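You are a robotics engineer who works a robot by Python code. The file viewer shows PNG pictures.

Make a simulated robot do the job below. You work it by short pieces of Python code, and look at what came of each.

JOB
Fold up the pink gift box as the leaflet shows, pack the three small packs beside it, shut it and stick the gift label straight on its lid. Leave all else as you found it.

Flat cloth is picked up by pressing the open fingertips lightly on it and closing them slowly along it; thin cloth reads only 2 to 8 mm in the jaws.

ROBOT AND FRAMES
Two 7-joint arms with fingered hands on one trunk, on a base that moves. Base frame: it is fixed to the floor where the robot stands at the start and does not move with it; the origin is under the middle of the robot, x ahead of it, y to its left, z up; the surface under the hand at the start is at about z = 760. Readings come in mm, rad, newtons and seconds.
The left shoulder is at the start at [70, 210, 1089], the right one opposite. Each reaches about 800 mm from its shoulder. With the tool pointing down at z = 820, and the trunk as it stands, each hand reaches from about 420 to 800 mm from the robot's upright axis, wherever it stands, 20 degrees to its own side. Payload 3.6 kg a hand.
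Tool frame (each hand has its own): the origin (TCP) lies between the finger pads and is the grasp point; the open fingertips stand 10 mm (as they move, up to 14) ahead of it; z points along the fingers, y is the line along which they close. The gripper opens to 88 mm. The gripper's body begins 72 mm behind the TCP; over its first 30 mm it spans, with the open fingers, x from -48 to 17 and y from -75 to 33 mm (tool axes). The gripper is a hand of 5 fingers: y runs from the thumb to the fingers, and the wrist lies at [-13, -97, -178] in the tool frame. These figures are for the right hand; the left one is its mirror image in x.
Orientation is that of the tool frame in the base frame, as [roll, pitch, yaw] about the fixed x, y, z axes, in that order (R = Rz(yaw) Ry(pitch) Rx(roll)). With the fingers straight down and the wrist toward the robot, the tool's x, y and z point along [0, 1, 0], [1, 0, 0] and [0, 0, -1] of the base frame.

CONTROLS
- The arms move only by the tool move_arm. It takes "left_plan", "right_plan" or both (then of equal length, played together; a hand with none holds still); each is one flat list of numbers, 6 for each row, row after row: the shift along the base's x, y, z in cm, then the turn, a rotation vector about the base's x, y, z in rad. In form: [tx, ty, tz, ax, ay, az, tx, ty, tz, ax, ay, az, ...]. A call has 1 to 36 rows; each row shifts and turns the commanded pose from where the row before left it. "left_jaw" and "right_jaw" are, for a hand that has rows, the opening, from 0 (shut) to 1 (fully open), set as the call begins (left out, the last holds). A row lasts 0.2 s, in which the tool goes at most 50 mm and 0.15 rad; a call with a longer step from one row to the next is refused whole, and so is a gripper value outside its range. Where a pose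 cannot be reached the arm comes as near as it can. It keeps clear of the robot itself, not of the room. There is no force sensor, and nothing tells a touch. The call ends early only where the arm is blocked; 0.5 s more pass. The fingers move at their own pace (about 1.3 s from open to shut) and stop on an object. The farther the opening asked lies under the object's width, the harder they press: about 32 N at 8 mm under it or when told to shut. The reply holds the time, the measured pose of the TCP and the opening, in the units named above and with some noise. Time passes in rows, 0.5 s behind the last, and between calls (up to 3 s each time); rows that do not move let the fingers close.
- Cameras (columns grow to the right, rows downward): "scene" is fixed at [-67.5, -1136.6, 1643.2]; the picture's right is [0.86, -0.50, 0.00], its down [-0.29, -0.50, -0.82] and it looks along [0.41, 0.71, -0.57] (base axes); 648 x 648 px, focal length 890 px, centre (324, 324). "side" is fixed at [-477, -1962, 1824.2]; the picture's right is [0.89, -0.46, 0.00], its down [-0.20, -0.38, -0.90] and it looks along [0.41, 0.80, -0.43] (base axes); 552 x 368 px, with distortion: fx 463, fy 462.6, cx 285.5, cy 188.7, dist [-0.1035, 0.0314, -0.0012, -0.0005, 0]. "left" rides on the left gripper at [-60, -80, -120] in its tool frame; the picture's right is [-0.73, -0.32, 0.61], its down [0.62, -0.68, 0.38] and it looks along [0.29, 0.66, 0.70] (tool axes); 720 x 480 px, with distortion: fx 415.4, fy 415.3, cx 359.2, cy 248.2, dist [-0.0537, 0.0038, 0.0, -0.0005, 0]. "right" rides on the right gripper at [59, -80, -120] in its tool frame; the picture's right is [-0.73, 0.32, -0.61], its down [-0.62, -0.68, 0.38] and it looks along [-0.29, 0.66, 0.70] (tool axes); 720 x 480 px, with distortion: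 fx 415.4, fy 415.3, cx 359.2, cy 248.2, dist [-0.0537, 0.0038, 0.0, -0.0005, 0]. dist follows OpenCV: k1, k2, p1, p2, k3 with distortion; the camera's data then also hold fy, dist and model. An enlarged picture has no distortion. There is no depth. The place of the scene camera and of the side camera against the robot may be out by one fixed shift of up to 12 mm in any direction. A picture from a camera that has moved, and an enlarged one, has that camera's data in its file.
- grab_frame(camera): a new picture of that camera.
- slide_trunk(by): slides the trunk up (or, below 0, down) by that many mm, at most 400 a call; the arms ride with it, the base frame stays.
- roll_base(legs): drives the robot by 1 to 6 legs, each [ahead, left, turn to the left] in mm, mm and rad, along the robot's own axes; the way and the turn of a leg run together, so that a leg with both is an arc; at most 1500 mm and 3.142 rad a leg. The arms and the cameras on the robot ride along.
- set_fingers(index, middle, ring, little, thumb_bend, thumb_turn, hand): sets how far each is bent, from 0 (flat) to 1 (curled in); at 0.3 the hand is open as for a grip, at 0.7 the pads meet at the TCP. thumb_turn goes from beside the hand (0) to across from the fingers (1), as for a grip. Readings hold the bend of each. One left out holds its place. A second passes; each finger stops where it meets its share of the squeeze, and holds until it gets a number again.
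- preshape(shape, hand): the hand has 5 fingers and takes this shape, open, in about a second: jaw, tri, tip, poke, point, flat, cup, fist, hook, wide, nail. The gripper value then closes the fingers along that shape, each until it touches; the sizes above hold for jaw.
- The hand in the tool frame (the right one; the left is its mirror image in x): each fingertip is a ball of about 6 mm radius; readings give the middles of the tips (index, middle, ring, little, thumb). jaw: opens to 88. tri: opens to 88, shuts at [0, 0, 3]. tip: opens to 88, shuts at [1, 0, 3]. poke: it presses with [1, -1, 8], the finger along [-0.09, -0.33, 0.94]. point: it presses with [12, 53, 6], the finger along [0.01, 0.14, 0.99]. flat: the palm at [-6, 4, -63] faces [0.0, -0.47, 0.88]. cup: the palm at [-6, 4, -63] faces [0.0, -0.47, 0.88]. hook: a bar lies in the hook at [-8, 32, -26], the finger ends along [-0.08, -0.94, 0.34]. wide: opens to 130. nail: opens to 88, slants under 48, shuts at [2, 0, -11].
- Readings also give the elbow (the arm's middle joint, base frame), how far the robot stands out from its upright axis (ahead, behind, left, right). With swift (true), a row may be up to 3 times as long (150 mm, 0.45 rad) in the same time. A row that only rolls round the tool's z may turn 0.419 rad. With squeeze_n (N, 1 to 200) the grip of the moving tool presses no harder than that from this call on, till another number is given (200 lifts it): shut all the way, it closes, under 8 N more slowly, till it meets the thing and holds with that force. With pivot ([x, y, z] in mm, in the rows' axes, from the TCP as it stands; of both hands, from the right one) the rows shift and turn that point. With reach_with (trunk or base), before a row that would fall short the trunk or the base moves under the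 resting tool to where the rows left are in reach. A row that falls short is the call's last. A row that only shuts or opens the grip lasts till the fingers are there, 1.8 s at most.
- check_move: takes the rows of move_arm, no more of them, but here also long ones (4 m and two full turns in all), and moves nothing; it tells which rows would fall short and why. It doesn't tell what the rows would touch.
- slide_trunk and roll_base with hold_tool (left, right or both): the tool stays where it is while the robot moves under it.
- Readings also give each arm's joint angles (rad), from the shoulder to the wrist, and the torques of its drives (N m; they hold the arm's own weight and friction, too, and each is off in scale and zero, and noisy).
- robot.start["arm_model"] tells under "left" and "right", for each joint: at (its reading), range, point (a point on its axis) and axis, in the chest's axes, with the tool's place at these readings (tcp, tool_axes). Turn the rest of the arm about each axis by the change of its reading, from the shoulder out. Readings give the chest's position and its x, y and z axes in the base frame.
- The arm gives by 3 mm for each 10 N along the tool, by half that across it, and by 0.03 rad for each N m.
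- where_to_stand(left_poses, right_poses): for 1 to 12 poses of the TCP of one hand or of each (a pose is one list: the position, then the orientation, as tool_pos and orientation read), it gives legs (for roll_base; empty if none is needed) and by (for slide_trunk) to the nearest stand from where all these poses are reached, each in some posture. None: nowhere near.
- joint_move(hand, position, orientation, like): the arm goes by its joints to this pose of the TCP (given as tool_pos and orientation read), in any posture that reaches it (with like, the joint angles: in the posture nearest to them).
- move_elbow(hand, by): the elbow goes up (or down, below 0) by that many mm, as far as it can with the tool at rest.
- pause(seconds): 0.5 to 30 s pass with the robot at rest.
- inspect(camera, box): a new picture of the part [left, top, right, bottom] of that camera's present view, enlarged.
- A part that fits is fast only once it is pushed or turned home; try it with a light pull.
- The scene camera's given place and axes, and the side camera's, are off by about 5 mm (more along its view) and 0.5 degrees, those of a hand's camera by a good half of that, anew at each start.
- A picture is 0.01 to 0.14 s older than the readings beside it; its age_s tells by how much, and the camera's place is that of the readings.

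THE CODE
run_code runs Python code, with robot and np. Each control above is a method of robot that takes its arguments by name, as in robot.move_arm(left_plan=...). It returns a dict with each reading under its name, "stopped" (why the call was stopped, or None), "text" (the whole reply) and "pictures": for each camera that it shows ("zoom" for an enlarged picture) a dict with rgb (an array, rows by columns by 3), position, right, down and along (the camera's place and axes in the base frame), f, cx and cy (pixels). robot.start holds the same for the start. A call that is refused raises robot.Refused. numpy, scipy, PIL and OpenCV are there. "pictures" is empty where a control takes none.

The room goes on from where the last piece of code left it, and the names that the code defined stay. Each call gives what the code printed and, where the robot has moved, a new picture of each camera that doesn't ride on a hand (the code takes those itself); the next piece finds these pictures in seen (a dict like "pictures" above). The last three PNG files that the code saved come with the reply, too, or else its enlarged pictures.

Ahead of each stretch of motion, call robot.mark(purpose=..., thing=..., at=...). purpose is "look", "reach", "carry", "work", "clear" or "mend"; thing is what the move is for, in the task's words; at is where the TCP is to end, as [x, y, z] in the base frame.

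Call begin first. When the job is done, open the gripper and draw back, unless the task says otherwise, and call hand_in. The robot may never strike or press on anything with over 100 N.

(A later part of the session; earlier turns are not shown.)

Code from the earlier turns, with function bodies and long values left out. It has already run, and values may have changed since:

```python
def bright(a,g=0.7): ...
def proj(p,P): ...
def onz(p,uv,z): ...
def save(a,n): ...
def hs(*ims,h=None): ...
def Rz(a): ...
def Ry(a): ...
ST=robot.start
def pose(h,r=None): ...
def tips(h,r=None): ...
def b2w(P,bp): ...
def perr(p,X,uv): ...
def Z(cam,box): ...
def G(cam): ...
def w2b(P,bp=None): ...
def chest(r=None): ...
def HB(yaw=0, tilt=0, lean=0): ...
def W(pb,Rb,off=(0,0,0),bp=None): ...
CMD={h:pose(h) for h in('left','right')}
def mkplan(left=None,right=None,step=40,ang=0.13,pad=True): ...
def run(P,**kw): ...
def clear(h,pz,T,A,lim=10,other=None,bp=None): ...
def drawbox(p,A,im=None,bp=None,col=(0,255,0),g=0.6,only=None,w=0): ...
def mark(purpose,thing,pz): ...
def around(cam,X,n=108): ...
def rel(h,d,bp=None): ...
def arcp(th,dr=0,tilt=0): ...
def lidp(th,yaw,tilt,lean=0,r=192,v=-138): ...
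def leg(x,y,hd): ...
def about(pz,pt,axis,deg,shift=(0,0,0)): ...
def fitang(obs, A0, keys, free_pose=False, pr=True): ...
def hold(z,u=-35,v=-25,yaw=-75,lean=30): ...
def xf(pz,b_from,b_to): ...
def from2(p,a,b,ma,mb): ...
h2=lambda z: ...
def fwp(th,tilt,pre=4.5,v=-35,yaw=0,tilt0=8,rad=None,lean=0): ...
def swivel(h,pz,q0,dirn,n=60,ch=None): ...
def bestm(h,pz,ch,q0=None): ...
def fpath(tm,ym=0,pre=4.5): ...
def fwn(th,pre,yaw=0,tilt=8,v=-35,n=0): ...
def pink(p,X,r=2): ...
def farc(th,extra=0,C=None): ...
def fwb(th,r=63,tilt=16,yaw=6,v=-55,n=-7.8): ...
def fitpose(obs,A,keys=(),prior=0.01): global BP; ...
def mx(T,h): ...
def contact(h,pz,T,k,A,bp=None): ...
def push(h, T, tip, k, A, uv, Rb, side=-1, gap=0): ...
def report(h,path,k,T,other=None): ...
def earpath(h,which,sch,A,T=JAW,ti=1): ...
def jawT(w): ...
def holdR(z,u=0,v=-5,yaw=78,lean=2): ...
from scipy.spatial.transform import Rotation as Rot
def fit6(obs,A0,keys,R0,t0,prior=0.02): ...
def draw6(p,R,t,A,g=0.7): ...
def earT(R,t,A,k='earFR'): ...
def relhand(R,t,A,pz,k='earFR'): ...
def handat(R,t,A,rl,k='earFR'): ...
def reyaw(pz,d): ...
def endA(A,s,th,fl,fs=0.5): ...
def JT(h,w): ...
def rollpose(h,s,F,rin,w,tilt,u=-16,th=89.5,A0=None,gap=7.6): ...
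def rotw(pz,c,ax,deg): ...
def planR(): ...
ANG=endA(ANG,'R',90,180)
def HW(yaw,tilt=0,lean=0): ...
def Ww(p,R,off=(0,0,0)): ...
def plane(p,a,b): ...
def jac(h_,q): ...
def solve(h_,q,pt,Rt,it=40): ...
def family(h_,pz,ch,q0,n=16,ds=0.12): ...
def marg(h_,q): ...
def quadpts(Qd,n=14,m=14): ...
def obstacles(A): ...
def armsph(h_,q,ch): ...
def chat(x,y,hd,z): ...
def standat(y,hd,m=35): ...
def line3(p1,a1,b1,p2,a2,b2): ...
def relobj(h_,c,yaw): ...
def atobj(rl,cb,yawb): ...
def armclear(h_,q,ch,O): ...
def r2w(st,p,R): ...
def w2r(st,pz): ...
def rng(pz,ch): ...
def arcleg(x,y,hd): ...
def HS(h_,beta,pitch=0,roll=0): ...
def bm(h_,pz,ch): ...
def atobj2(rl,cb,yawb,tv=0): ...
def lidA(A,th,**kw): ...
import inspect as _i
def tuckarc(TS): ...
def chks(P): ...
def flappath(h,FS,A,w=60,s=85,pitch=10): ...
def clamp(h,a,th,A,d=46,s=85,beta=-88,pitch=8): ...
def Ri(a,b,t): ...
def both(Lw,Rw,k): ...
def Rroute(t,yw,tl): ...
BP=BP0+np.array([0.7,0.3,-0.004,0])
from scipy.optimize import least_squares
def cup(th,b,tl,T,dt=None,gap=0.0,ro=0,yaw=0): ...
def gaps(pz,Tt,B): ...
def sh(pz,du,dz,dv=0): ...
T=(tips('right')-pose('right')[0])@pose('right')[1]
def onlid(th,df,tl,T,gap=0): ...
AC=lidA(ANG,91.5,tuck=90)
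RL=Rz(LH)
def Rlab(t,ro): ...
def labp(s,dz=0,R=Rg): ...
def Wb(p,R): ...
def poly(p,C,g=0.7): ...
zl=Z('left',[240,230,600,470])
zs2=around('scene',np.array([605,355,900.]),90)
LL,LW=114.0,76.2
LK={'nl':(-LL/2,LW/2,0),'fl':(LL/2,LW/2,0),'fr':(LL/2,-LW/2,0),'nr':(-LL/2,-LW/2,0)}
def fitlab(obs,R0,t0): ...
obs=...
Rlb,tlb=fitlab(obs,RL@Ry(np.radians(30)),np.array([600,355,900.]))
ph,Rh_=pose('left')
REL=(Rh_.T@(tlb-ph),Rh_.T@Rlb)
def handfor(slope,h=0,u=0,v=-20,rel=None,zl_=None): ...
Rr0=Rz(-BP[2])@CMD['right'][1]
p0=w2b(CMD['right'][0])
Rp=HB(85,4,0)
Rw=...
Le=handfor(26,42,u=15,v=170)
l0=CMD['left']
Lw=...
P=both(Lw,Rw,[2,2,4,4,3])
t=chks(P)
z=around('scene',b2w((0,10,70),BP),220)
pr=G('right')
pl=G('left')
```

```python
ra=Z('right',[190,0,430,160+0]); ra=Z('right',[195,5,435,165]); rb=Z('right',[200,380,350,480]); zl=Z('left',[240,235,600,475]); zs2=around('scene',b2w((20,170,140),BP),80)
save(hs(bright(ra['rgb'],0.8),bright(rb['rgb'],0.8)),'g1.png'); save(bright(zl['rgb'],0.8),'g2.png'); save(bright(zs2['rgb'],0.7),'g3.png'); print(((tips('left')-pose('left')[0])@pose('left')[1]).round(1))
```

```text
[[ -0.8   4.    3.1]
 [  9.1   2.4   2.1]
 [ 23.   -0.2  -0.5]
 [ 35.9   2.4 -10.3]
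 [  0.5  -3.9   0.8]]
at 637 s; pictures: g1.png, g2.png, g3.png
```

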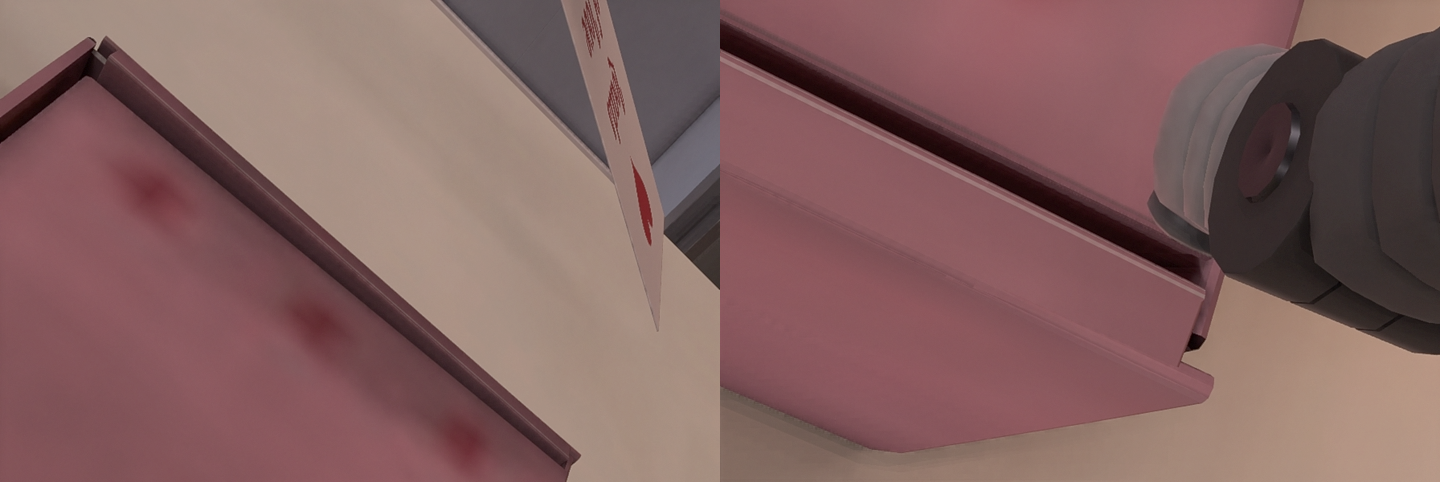

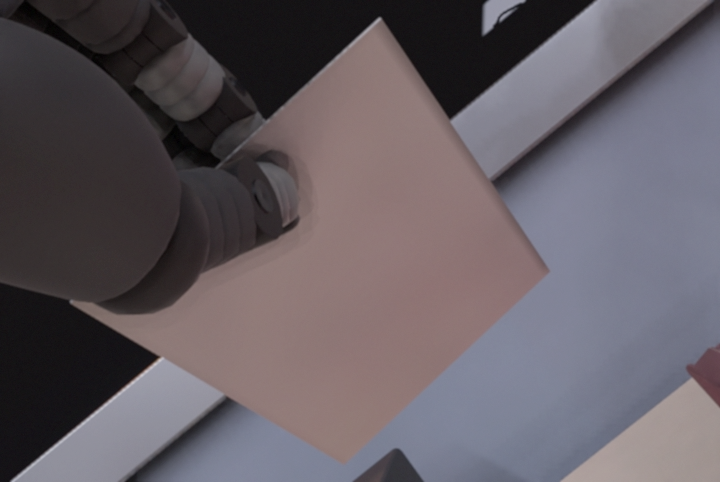

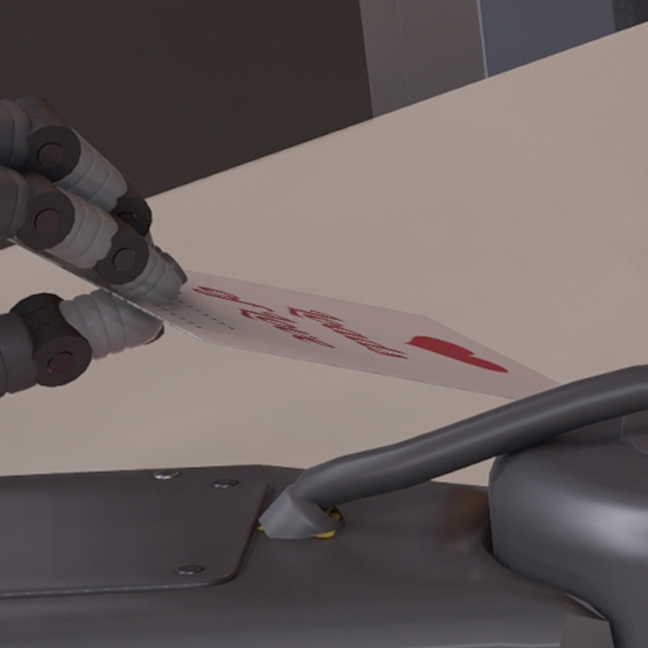

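```python
obs=[(ra,'outL',(-80.5,196,0),(105,42)),(ra,'outL',(80.5,196,0),(575,459)),(rb,'outR',(80.5,-196,0),(490,385)),(z,'outR',(-80.5,-122.5,0),(349,594)),(z,'outR',(80.5,-122.5,0),(587,478)),(z,'outR',(-80.5,-196,0),(338,484)),(z,'outR',(80.5,-196,0),(584,371)),(z,'outL',(-80.5,122.5,0),(114,390))]
fitpose(obs,AC); print(BP)
ph,Rh_=pose('left'); R0=Rh_@REL[1]; t0=ph+Rh_@REL[0]
obs=[(zl,'nr',(380,18)),(zl,'fr',(550,270)),(zl,'fl',(344,463)),(zl,'nl',(69,302)),(zs2,'nl',(8,238)),(zs2,'nr',(204,341)),(zs2,'fl',(423,316)),(ra,'fr',(658,332)),(ra,'fl',(663,213))]
Rlb,tlb=fitlab(obs,R0,t0); REL=(Rh_.T@(tlb-ph),Rh_.T@Rlb); print(REL[0].round(1),REL[1].round(3)); print('tips in label frame',((tips('left')-tlb)@Rlb).round(1))
for sl in(35,30,27,25,22):
    pz=handfor(sl); print(sl,w2b(pz[0]).round(0),(pz[0]+pz[1]@[13,-97,-178]).round(0),(pz[0]+pz[1]@[-60,-86,-127]).round(0),bm('left',pz,chest()),clear('left',pz,JT('left',0),AC,25))
```

```text
dpose [-0.6 -0.8] 0.19 {} [-0.2  1.4  0.8  0.9  1.2 -1.8 -0.6  1.8  0.5  0.1 -0.6  1.1  0.3 -0.6 -0.9  1.6]
[379.066   4.294   0.156 759.945]
res [ 0.2 -0.1 -0.2 -0.1 -0.3  0.1  0.5 -0.3 -1.8 -0.5 -0.4  0.1 -0.2  0.   0.1  0.4  0.   1.6] t [372.  178.6 899.4] rpy [-4.2 29.3 10.6]
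[12.4 -7.2 48.2] [[ 0.181  0.947  0.265]
 [-0.159 -0.238  0.958]
 [ 0.971 -0.216  0.108]]
tips in label frame [[-47.9  -5.4   2.3]
 [-46.8   4.5   3.3]
 [-46.4  18.9   4.2]
 [-54.   32.6   9.1]
 [-48.7  -1.8  -5.1]]
35 [-32. -23. 135.] [153.  20. 895.] [192. -58. 872.] 0.48 {}
30 [-37. -23. 127.] [149.  19. 870.] [190. -58. 850.] 0.54 {}
27 [-39. -23. 122.] [147.  19. 856.] [189. -58. 837.] 0.58 {}
25 [-41. -23. 119.] [147.  19. 846.] [189. -58. 828.] 0.61 {}
22 [-43. -23. 114.] [147.  19. 831.] [190. -58. 815.] 0.66 {'front': ('th1', 22.1), 'table': ('wrist', 18.9)}
at 637 s; pictures: none, as the robot has not moved
```

```python
hov=handfor(24,14)
way=[handfor(26,34,u=6,v=70),handfor(24.5,22,u=1,v=0)+(24,),hov+(12,)]
P=mkplan(left=way,step=34,ang=0.1); t=chks(P); print(len(P['left']),t)
othR=('right',pose('right'),T)
print([clear('left',a,JT('left',0),AC,20,othR) for a in P['left']])
if 'fall short' not in t:
    mark('carry','gift label',hov); run(P,squeeze_n=8); print(ST['left_elbow'])
    pr=G('right'); zl=Z('left',[240,235,600,475]); z=around('scene',b2w((0,-10,80),BP),200)
    save(bright(pr['rgb'],0.8),'g1.png'); save(bright(zl['rgb'],0.8),'g2.png'); save(bright(z['rgb'],0.7),'g3.png')
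```

```text
9 every row is in reach
[{}, {}, {}, {}, {}, {}, {}, {}, {}]
left t 640.4 box [-41.8 -22.6 133.4] err [-0.2  0.5  2.2] rot 0.004 w 1.1 bend [0.71, 0.71, 0.71, 0.72, 0.68, 1.0] q [0.007, 0.216, -0.897, 1.941, -1.721, -0.63, 1.503]
[-55.7, 229.0, 826.9]
at 640 s; pictures: scene, side, g1.png, g2.png, g3.png
```

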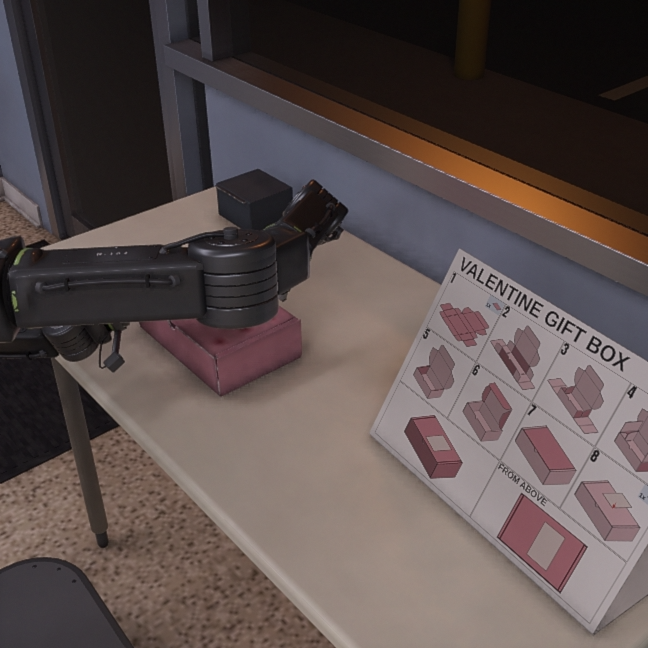

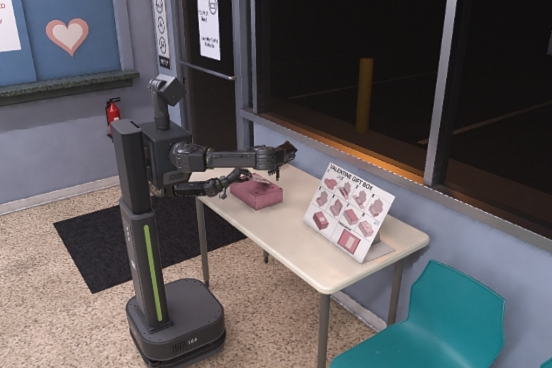

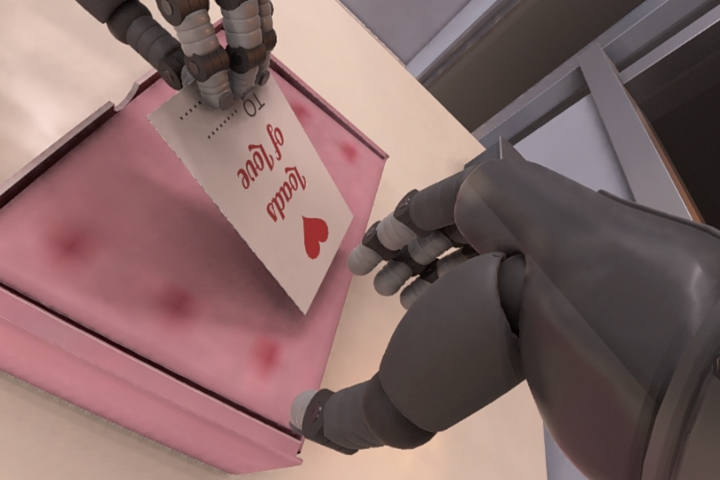

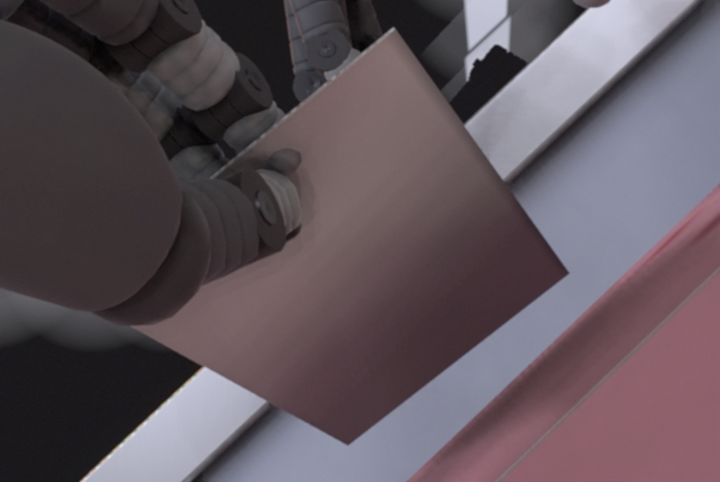

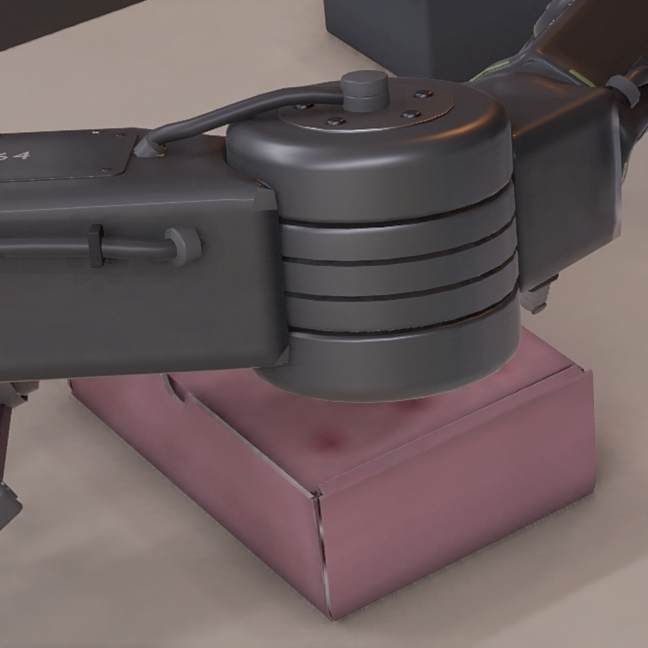

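```python
rc=Z('right',[130,90,400,270+0]); rd=Z('right',[240,200,420,320]); zd=around('side',b2w((0,-20,90),BP),92)
save(bright(rc['rgb'],0.8),'g1.png'); save(bright(rd['rgb'],0.8),'g2.png'); save(bright(zd['rgb'],0.7),'g3.png')
```

```text
at 640 s; pictures: g1.png, g2.png, g3.png
```

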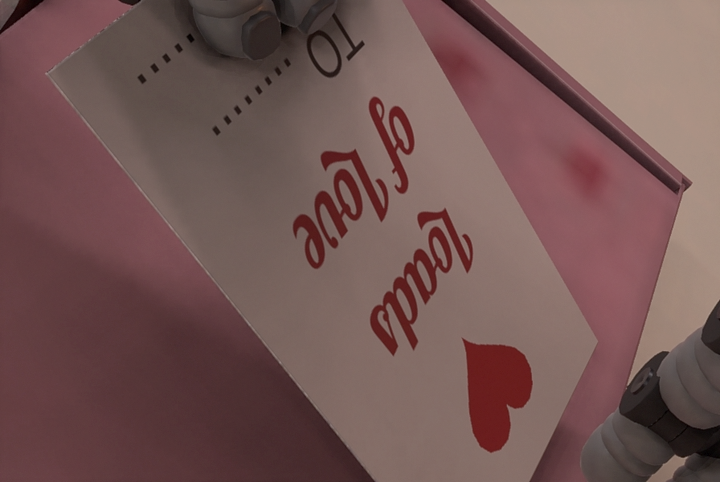

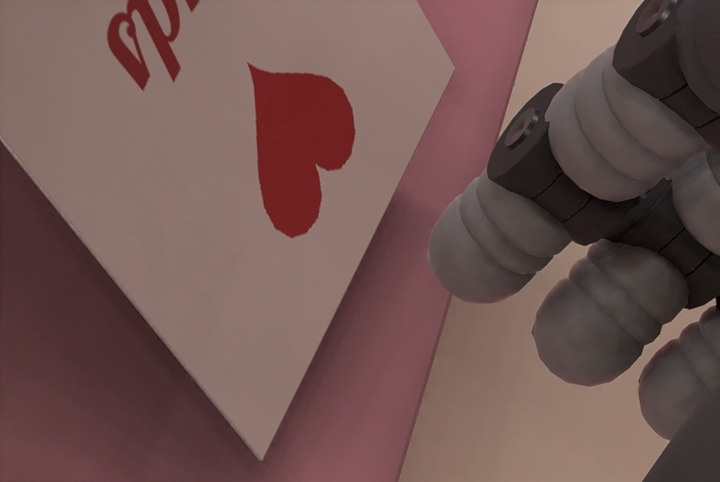

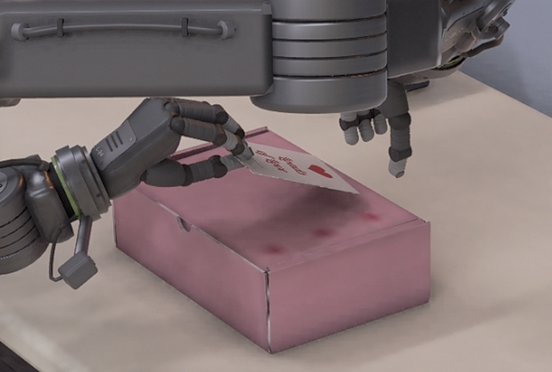

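```python
ph,Rh_=pose('left'); R0=Rh_@REL[1]; t0=ph+Rh_@REL[0]
obs=[(zl,'nr',(394,28)),(zl,'fr',(569,272)),(zl,'fl',(348,444)),(rc,'nr',(47,74)),(rc,'fl',(598,341)),(rd,'fl',(455,68)),(rd,'fr',(262,461))]
Rlb,tlb=fitlab(obs,R0,t0)
def rep(Rlb,tlb):
    print('box frame rpy',Rot.from_matrix(Rz(-BP[2])@Rlb).as_euler('xyz',degrees=True).round(1),{k:w2b(Rlb@np.array(v)+tlb).round(1).tolist() for k,v in LK.items()})
rep(Rlb,tlb)
R2,t2=fitlab(obs[3:6]+obs[6:],Rlb,tlb); rep(R2,t2)
# box as the right camera alone sees it (rim plane)
for nm,p,px in[('FL',ra,(105,42)),('BL',ra,(575,459)),('BL',rc,(689,183)),('BR',rb,(490,385))]: print(nm,w2b(onz(p,px,BP[3]+75.5)).round(1))
for px in[(537,0),(398,481)]: print('hinge edge',w2b(onz(rd,px,BP[3]+75)).round(1))
print('side fr',proj(zd,Rlb@np.array(LK['fr'])+tlb),'box BR',proj(zd,b2w((80.5,-122.5,75.5),BP)))
print('tips in label frame',((tips('left')-tlb)@Rlb).round(1))
```

```text
res [-0.4 -0.  -0.  -0.4 -0.9  0.   0.   1.1 -0.1  0.4 -0.1  0.3 -0.4 -0.6] t [385.  -18.1 870.9] rpy [ 5.8 23.2  6.7]
box frame rpy [ 5.8 23.2 -2.2] {'nl': [-47.0, 16.8, 136.9], 'fl': [57.7, 12.8, 92.1], 'fr': [51.8, -62.8, 84.9], 'nr': [-53.0, -58.8, 129.7]}
res [-0. -0.  0.  0. -0. -0.  0.  0.] t [385.  -20.4 873.9] rpy [ 5.6 24.1  7.1]
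box frame rpy [ 5.6 24.1 -1.8] {'nl': [-47.3, 14.2, 140.6], 'fl': [56.7, 10.9, 94.1], 'fr': [51.3, -64.8, 87.3], 'nr': [-52.7, -61.5, 133.8]}
FL [-81.2 123.8  75.5]
BL [ 79.1 121.8  75.5]
BL [ 79.4 123.7  75.5]
BR [  79.5 -124.6   75.5]
hinge edge [78.  63.6 75. ]
hinge edge [ 77.9 -47.1  75. ]
side fr [359.413 195.509] box BR [428.839 221.365]
tips in label frame [[-47.5  -7.4   7.3]
 [-46.7   7.9   8.2]
 [-45.6  21.9   8.1]
 [-54.4  35.6  10.1]
 [-47.8   1.1  -2.2]]
at 640 s; pictures: none, as the robot has not moved
```

```python
REL=(Rh_.T@(tlb-ph),Rh_.T@Rlb); err=ph-CMD['left'][0]
tg=handfor(23,4,u=-0.5,v=-19.5); tg=(tg[0]-err*0.8,tg[1]); print((tg[0]+tg[1]@[13,-97,-178]).round(0),clear('left',tg,JT('left',0),AC,25,othR))
P=mkplan(left=[tg],step=5,ang=0.04); t=chks(P); print(len(P['left']),t)
if 'fall short' not in t:
    mark('carry','gift label',tg); run(P); print(ST['left_elbow'])
    rc=Z('right',[130,100,400,280]); rd=Z('right',[240,190,420,310]); zl=Z('left',[240,235,600,475])
    save(bright(rc['rgb'],0.8),'g1.png'); save(bright(rd['rgb'],0.8),'g2.png'); save(bright(zl['rgb'],0.8),'g3.png')
```

```text
[146.   3. 840.] {}
3 every row is in reach
left t 642.1 box [-39.2 -21.5 123. ] err [ 0.8 -0.7  1. ] rot 0.003 w 1.1 bend [0.71, 0.71, 0.72, 0.72, 0.69, 1.0] q [0.012, 0.178, -0.925, 1.859, -1.824, -0.764, 1.646]
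[-53.5, 218.7, 825.9]
at 642 s; pictures: scene, side, g1.png, g2.png, g3.png
```

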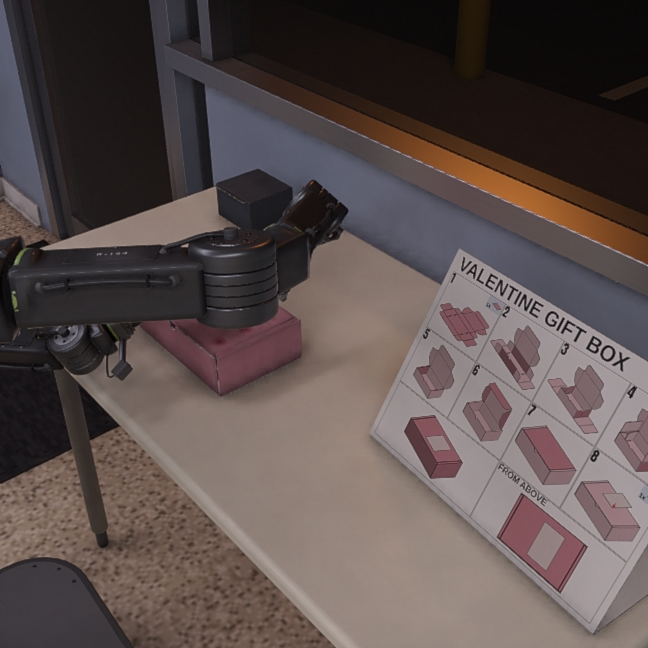

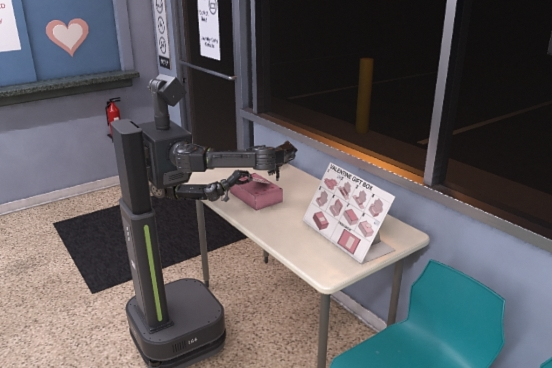

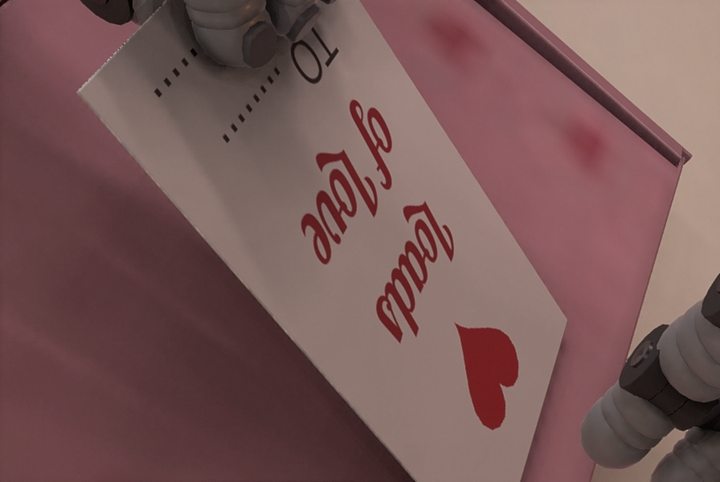

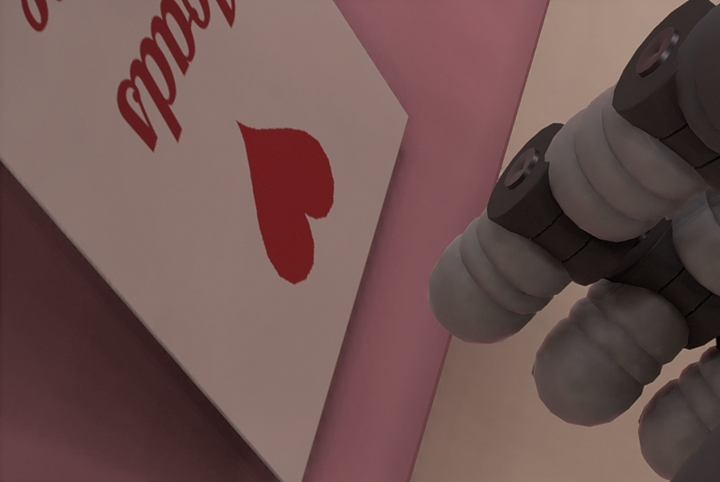

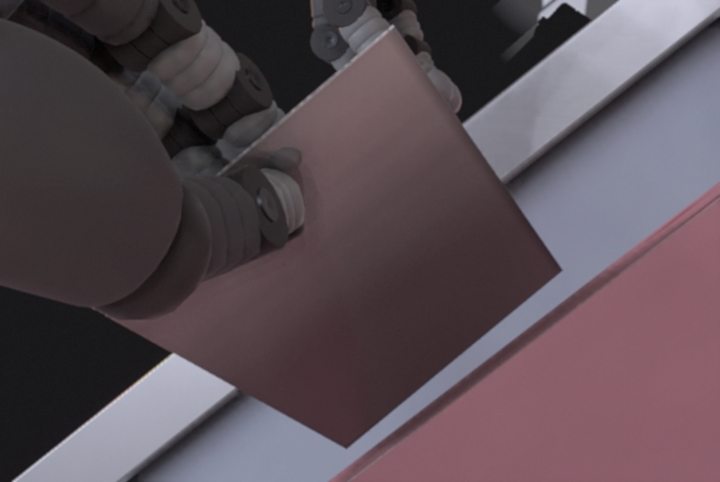

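```python
re_=Z('right',[250,260,370,340]); save(bright(re_['rgb'],0.8),'g1.png')
ph,Rh_=pose('left'); R0=Rh_@REL[1]; t0=ph+Rh_@REL[0]
obs=[(zl,'nr',(393,25)),(zl,'fr',(562,269)),(zl,'fl',(347,448)),(rc,'nr',(78,92)),(rc,'fl',(567,319)),(rd,'fl',(408,117)),(rd,'fr',(297,503))]
Rlb,tlb=fitlab(obs,R0,t0); rep(Rlb,tlb); print(proj(re_,Rlb@np.array(LK['fr'])+tlb))
```

```text
res [ 0.3  0.2  1.  -0.5  0.7  0.1  0.4  0.   0.1 -0.2  0.1 -0.5  0.  -2. ] t [386.2 -14.  862.8] rpy [-2.1 22.7  9.4]
box frame rpy [-2.1 22.7  0.5] {'nl': [-49.2, 18.5, 123.6], 'fl': [56.0, 19.3, 79.6], 'fr': [57.7, -56.8, 82.2], 'nr': [-47.5, -57.6, 126.2]}
[385.835 311.392]
at 642 s; pictures: g1.png
```

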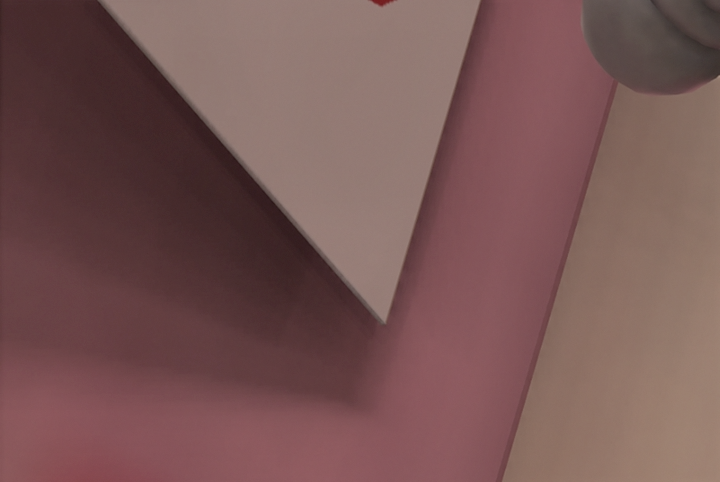

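```python
obs[-1]=(re_,'fr',(385,324)); Rlb,tlb=fitlab(obs,R0,t0); rep(Rlb,tlb)
REL=(Rh_.T@(tlb-ph),Rh_.T@Rlb); err=ph-CMD['left'][0]
tg=handfor(22.5,0.3,u=-0.5,v=-19.5); tg=(tg[0]-err*0.8,tg[1]); print(((tg[0]-CMD['left'][0])@Rz(BP[2])).round(1),(tg[0]+tg[1]@[13,-97,-178]).round(0))
for w in (30,45,55): print(w,w2b(tg[0]+tg[1]@(JT('left',w)[4]*[1,1,0.5])).round(1),clear('left',tg,JT('left',w),AC,15,othR))
P=mkplan(left=[tg],step=3,ang=0.03); t=chks(P); print(len(P['left']),t)
if 'fall short' not in t:
    mark('carry','gift label',tg); run(P)
    rd=Z('right',[210,190,420,330]); zl=Z('left',[240,235,600,475])
    save(bright(rd['rgb'],0.8),'g1.png'); save(bright(zl['rgb'],0.8),'g2.png')
```

```text
res [ 0.3  0.2  1.  -0.5  0.7  0.1  0.4  0.   0.1 -0.2  0.1 -0.5  0.1 -1.2] t [386.2 -13.9 862.8] rpy [-2.1 22.7  9.4]
box frame rpy [-2.1 22.7  0.5] {'nl': [-49.2, 18.5, 123.6], 'fl': [56.0, 19.4, 79.6], 'fr': [57.7, -56.8, 82.2], 'nr': [-47.5, -57.6, 126.2]}
[-0.3 -0.2 -5.8] [146.   9. 836.]
30 [-43.1 -17.8  94.7] {}
45 [-44.9 -16.6  87.7] {'lid': ('th2', 8.5)}
55 [-46.4 -15.7  83.1] {'front': ('th1', 12.6), 'lid': ('th2', 4.0), 'tuck': ('th1', 12.9)}
2 every row is in reach
left t 643.0 box [-38.8 -20.7 118.2] err [1.5 0.3 2. ] rot 0.005 w 1.1 bend [0.71, 0.71, 0.72, 0.72, 0.69, 1.0] q [0.014, 0.194, -0.925, 1.859, -1.813, -0.738, 1.628]
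at 643 s; pictures: scene, side, g1.png, g2.png
```

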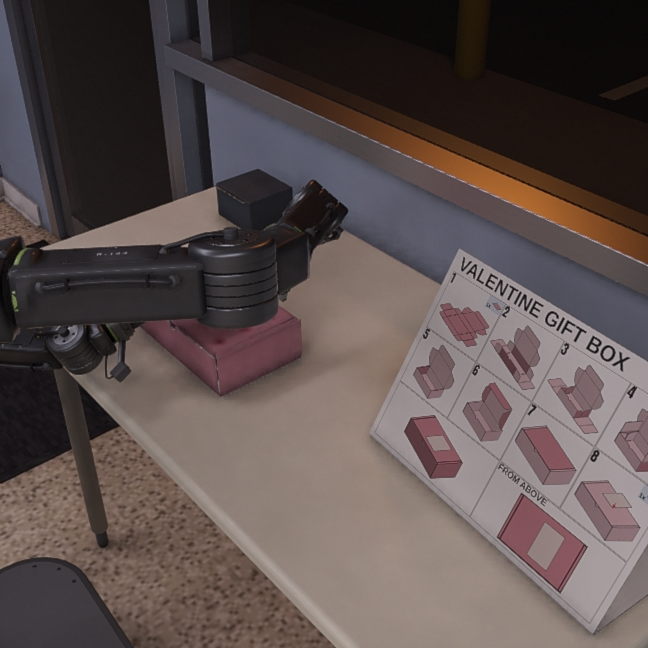

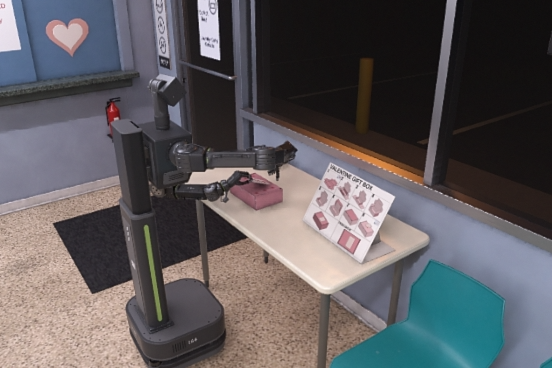

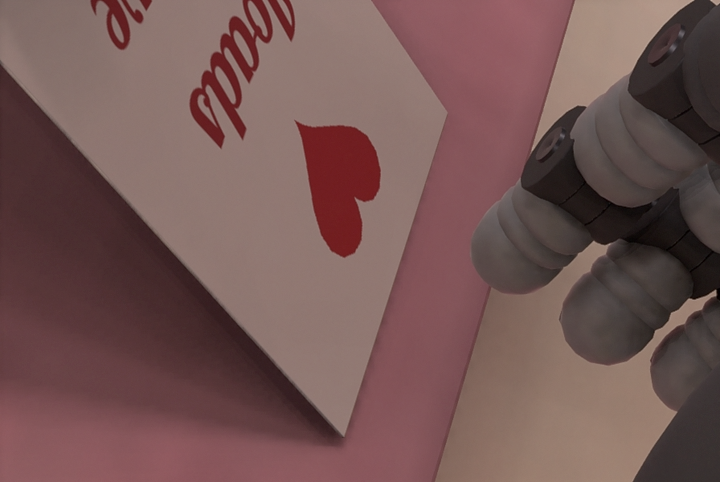

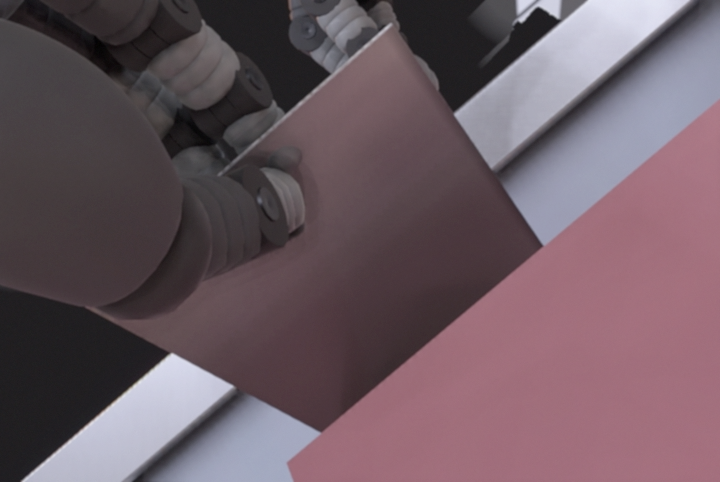

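```python
c0=CMD['left']; e=sh(c0,0,-1.0)
mark('carry','gift label',e); run({'left':[e]*4},left_jaw=0.47)
print(w2b(tips('left')).round(1))
pr=G('right'); rc=Z('right',[120,110,420,340-30]); rd=Z('right',[210,190,420,330]); zl=Z('left',[240,235,600,475])
save(bright(pr['rgb'],0.8),'g1.png'); save(hs(bright(rc['rgb'],0.8),bright(rd['rgb'],0.8)),'g2.png'); save(bright(zl['rgb'],0.8),'g3.png')
```

```text
left t 644.4 box [-39.4 -20.7 117.2] err [0.9 0.3 2. ] rot 0.006 w 38.7 bend [0.52, 0.52, 0.51, 0.52, 0.55, 1.0] q [0.014, 0.195, -0.925, 1.857, -1.815, -0.74, 1.632]
[[-31.3 -30.7 139.8]
 [-27.9 -15.8 141.7]
 [-27.4  -2.6 146.3]
 [-34.   11.3 150.3]
 [-44.4 -16.7  91.6]]
at 644 s; pictures: scene, side, g1.png, g2.png, g3.png
```

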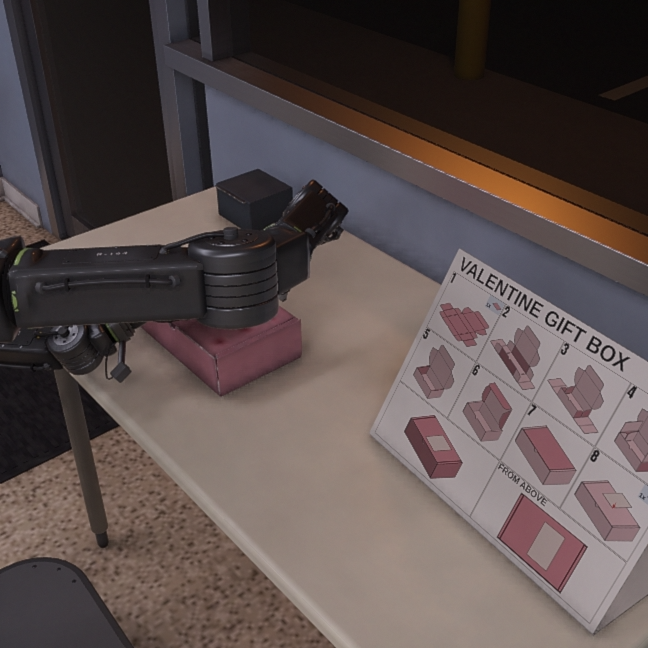

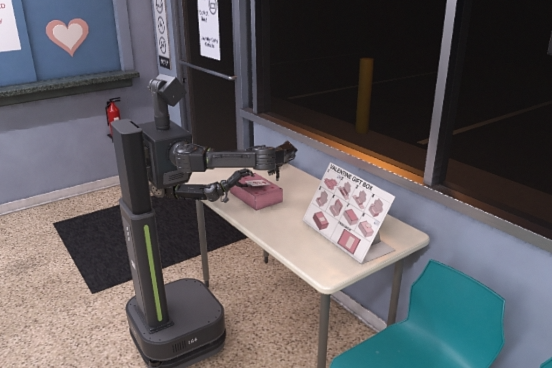

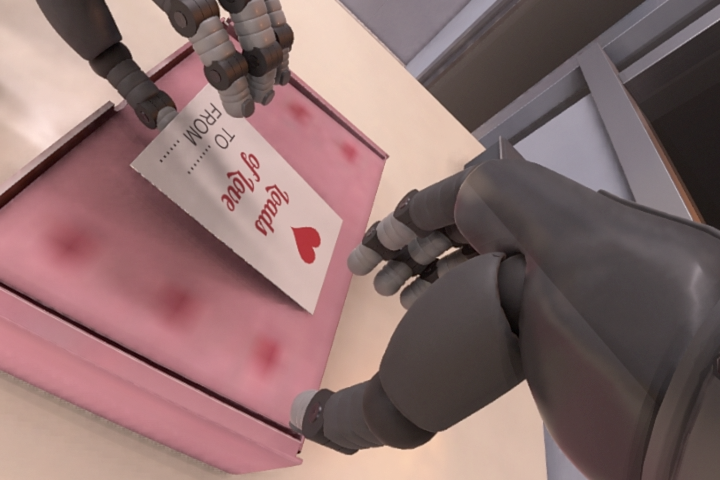

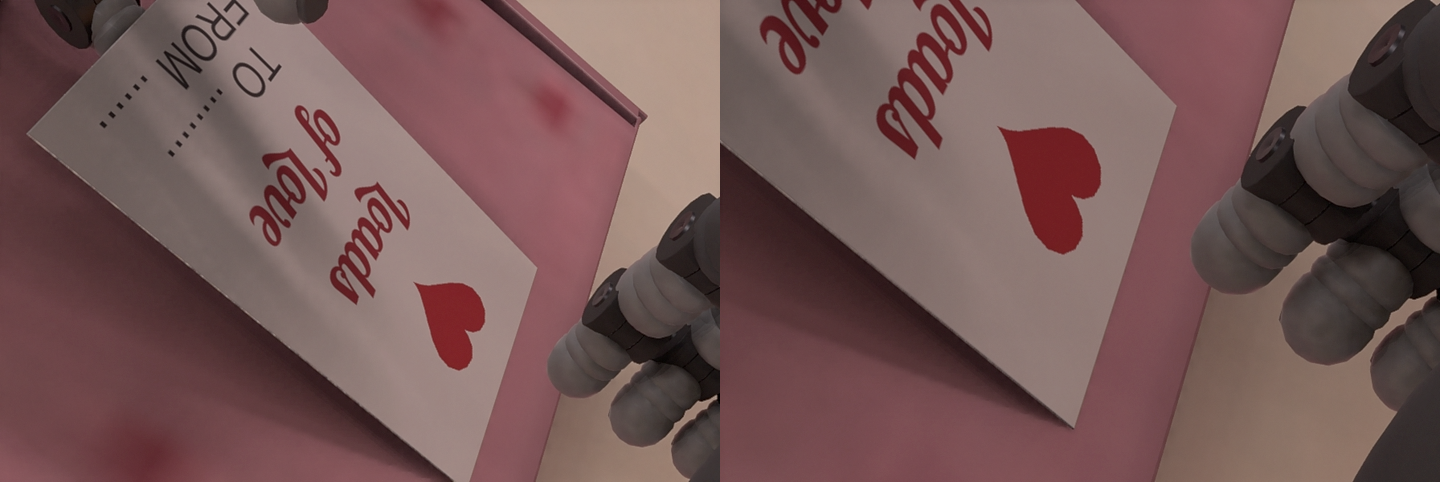

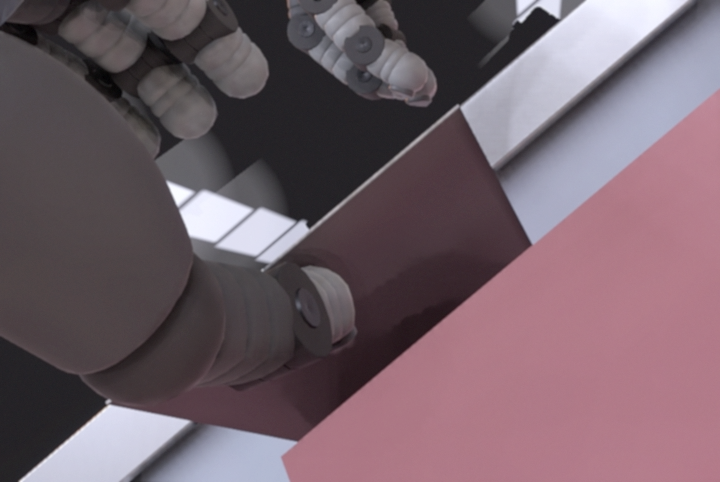

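```python
fl_=w2b(onz(rd,(456,105),BP[3]+75.6)); fr_=w2b(onz(rd,(354,429),BP[3]+75.6)); print(fl_.round(1),fr_.round(1),np.linalg.norm(fl_-fr_).round(1),'yaw',np.degrees(np.arctan2(fr_[0]-fl_[0],fl_[1]-fr_[1])).round(2))
Rlb,tlb=fitlab([(rd,'fl',(456,105)),(rd,'fr',(354,429)),(rc,'nr',(27,134)),(zl,'nr',(459,105)),(zl,'nl',(107,402))],Rlb,tlb); rep(Rlb,tlb)
T40=np.array([[5,26,3.5],[-9.5,26,4],[-23,26,0],[-36,27,-10],[0.3,-27,2.4]])
Rp=HB(85,1.5,0); uf=(fl_[0]+fr_[0])/2; vc=(fl_[1]+fr_[1])/2; mid_=(T40[0]+T40[4])/2
def pinp(u,zc,v=None): return W((u,vc if v is None else v,zc),Rp,mid_)
pin=pinp(uf-10,83.8); print(w2b(pin[0]+T40@pin[1].T).round(1))
othL=('left',pose('left'),JT('left',40))
way=[pinp(uf-8,122,vc-30)+(25,),pinp(uf-10,100,vc-3)+(20,),pinp(uf-10,90)+(10,)]
P=mkplan(right=way); t=chks(P); print(len(P['right']),t,[clear('right',b,T40,AC,12,othL) for b in P['right']+[pin]])
```

```text
[58.7 22.6 75.6] [ 60.7 -54.4  75.6] 77.1 yaw 1.42
res [ 0.3  0.2 -0.3 -0.4  0.3 -0.   0.4 -0.4 -0.1  0.2] t [385.1 -12.6 848. ] rpy [ 0.2 11.6  9.8]
box frame rpy [ 0.2 11.6  0.9] {'nl': [-53.1, 19.6, 99.6], 'fl': [58.6, 21.4, 76.8], 'fr': [59.7, -54.8, 76.5], 'nr': [-51.9, -56.6, 99.4]}
[[ 49.7  10.7  83.9]
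 [ 64.1   9.5  83.4]
 [ 77.6   8.2  87.4]
 [ 90.6   7.8  97.5]
 [ 49.7 -42.5  83.7]]
7 every row is in reach [{}, {}, {}, {}, {}, {}, {'lid': ('mid2', 8.4)}, {'back': ('ring2', 6.8), 'lid': ('mid2', 2.2)}]
at 644 s; pictures: scene, side
```

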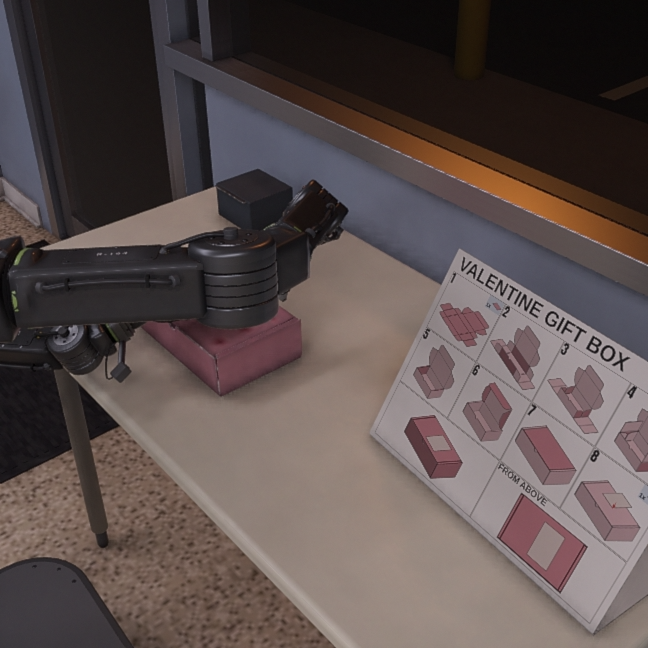

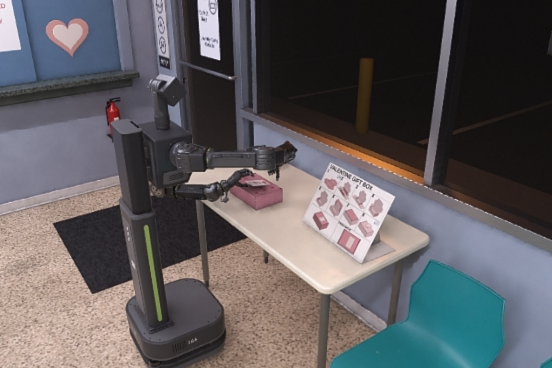

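```python
Rp=HB(85,1.5,-4)
way=[pinp(uf-8,122,vc-30)+(25,),pinp(uf-10,100,vc-3)+(20,),pinp(uf-10,90)+(10,),pinp(uf-10,84.2)+(3.5,)]
P=mkplan(right=way); t=chks(P); print(t)
if 'fall short' not in t:
    mark('reach','gift label',way[-1]); run(P,right_jaw=0.45); print(w2b(tips('right')).round(1))
    pr=G('right'); zd=around('side',b2w((0,-20,90),BP),92)
    save(bright(pr['rgb'],0.8),'g1.png'); save(bright(zd['rgb'],0.7),'g2.png')
```

```text
every row is in reach
right t 646.6 box [ 51.3 -13.7  89.7] err [-0.8  1.9  2.3] rot 0.007 w 39.3 bend [0.52, 0.52, 0.52, 0.52, 0.53, 1.0] q [1.555, 0.501, -1.892, 1.419, 2.117, -0.705, -0.934]
[[ 48.9  11.8  87.2]
 [ 63.1  11.5  87.1]
 [ 76.4  10.5  92.2]
 [ 87.6  10.4 102.6]
 [ 48.6 -39.9  86.4]]
at 647 s; pictures: scene, side, g1.png, g2.png
```

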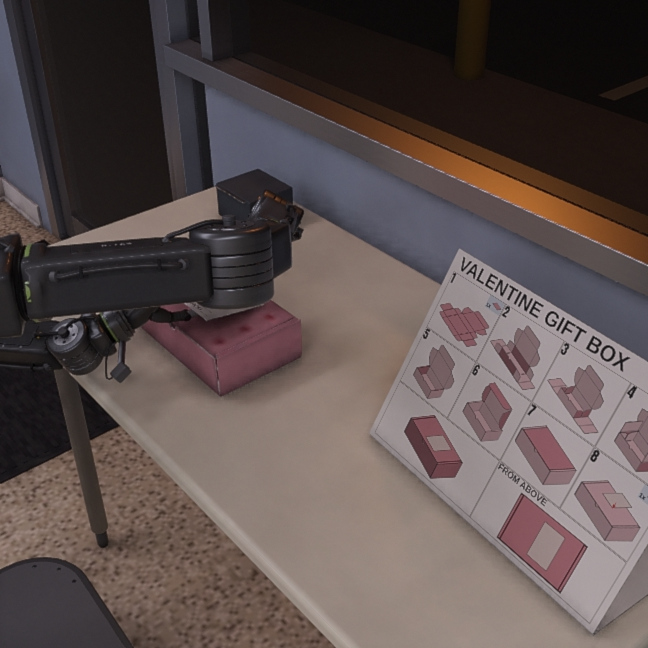

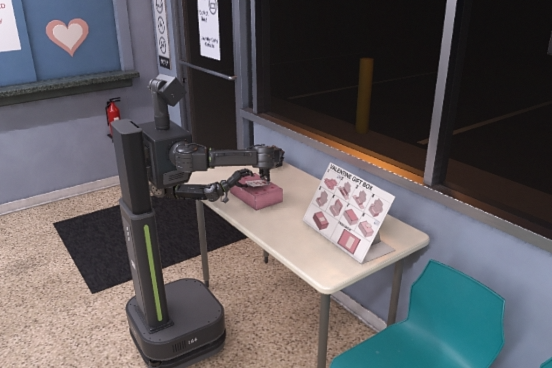

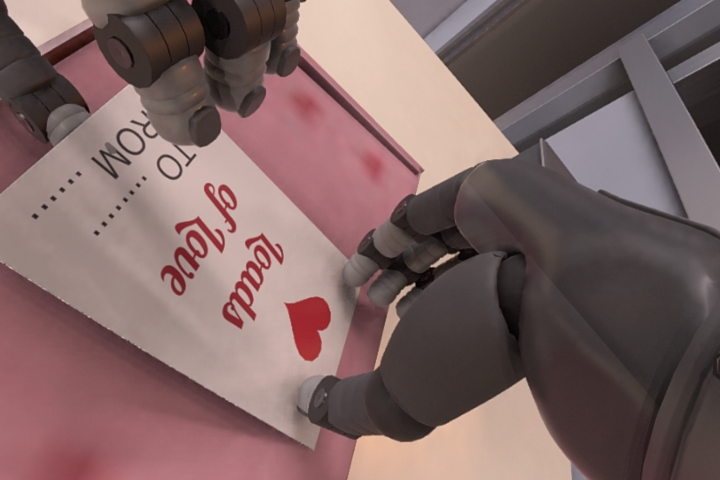

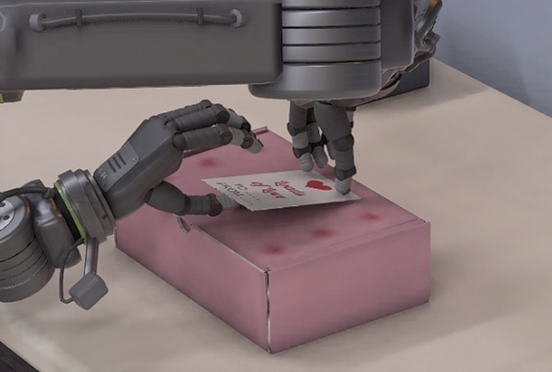

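```python
l0=CMD['left']; r0=CMD['right']
P={'left':[l0,l0,sh(l0,-2,-2),sh(l0,-8,-3.5),sh(l0,-16,-3.5),sh(l0,-28,-2),sh(l0,-45,2),sh(l0,-60,8,8)],
   'right':[sh(r0,0,-2),sh(r0,0,-3.5),sh(r0,0,-4),sh(r0,0,-4.5),sh(r0,0,-5.5),sh(r0,0,-6.5),sh(r0,0,-7.5),sh(r0,0,-8)]}
t=chks(P); print(t)
if 'fall short' not in t:
    mark('work','gift label',P['right'][-1]); run(P); print(w2b(tips('right')).round(1))
    pr=G('right'); zd=around('side',b2w((0,-20,90),BP),92); pl=G('left')
    save(bright(pr['rgb'],0.8),'g1.png'); save(bright(zd['rgb'],0.7),'g2.png')
```

```text
every row is in reach
left t 649.6 box [-98.9 -14.2 124.8] err [ 1.4 -1.2  1.6] rot 0.006 w 40.9 bend [0.51, 0.52, 0.51, 0.51, 0.52, 1.0] q [-0.11, 0.255, -0.993, 2.0, -1.866, -0.798, 1.573]
right t 649.6 box [ 50.2 -15.   86.3] err [-1.9  0.7  6.9] rot 0.008 w 40.8 bend [0.52, 0.52, 0.52, 0.52, 0.5, 1.0] q [1.573, 0.483, -1.934, 1.405, 2.154, -0.684, -0.956]
[[ 47.7  10.9  83.1]
 [ 61.9  10.3  83.5]
 [ 75.3   9.3  88.6]
 [ 86.5   9.3  99.1]
 [ 47.7 -42.5  83.8]]
at 650 s; pictures: scene, side, g1.png, g2.png
```

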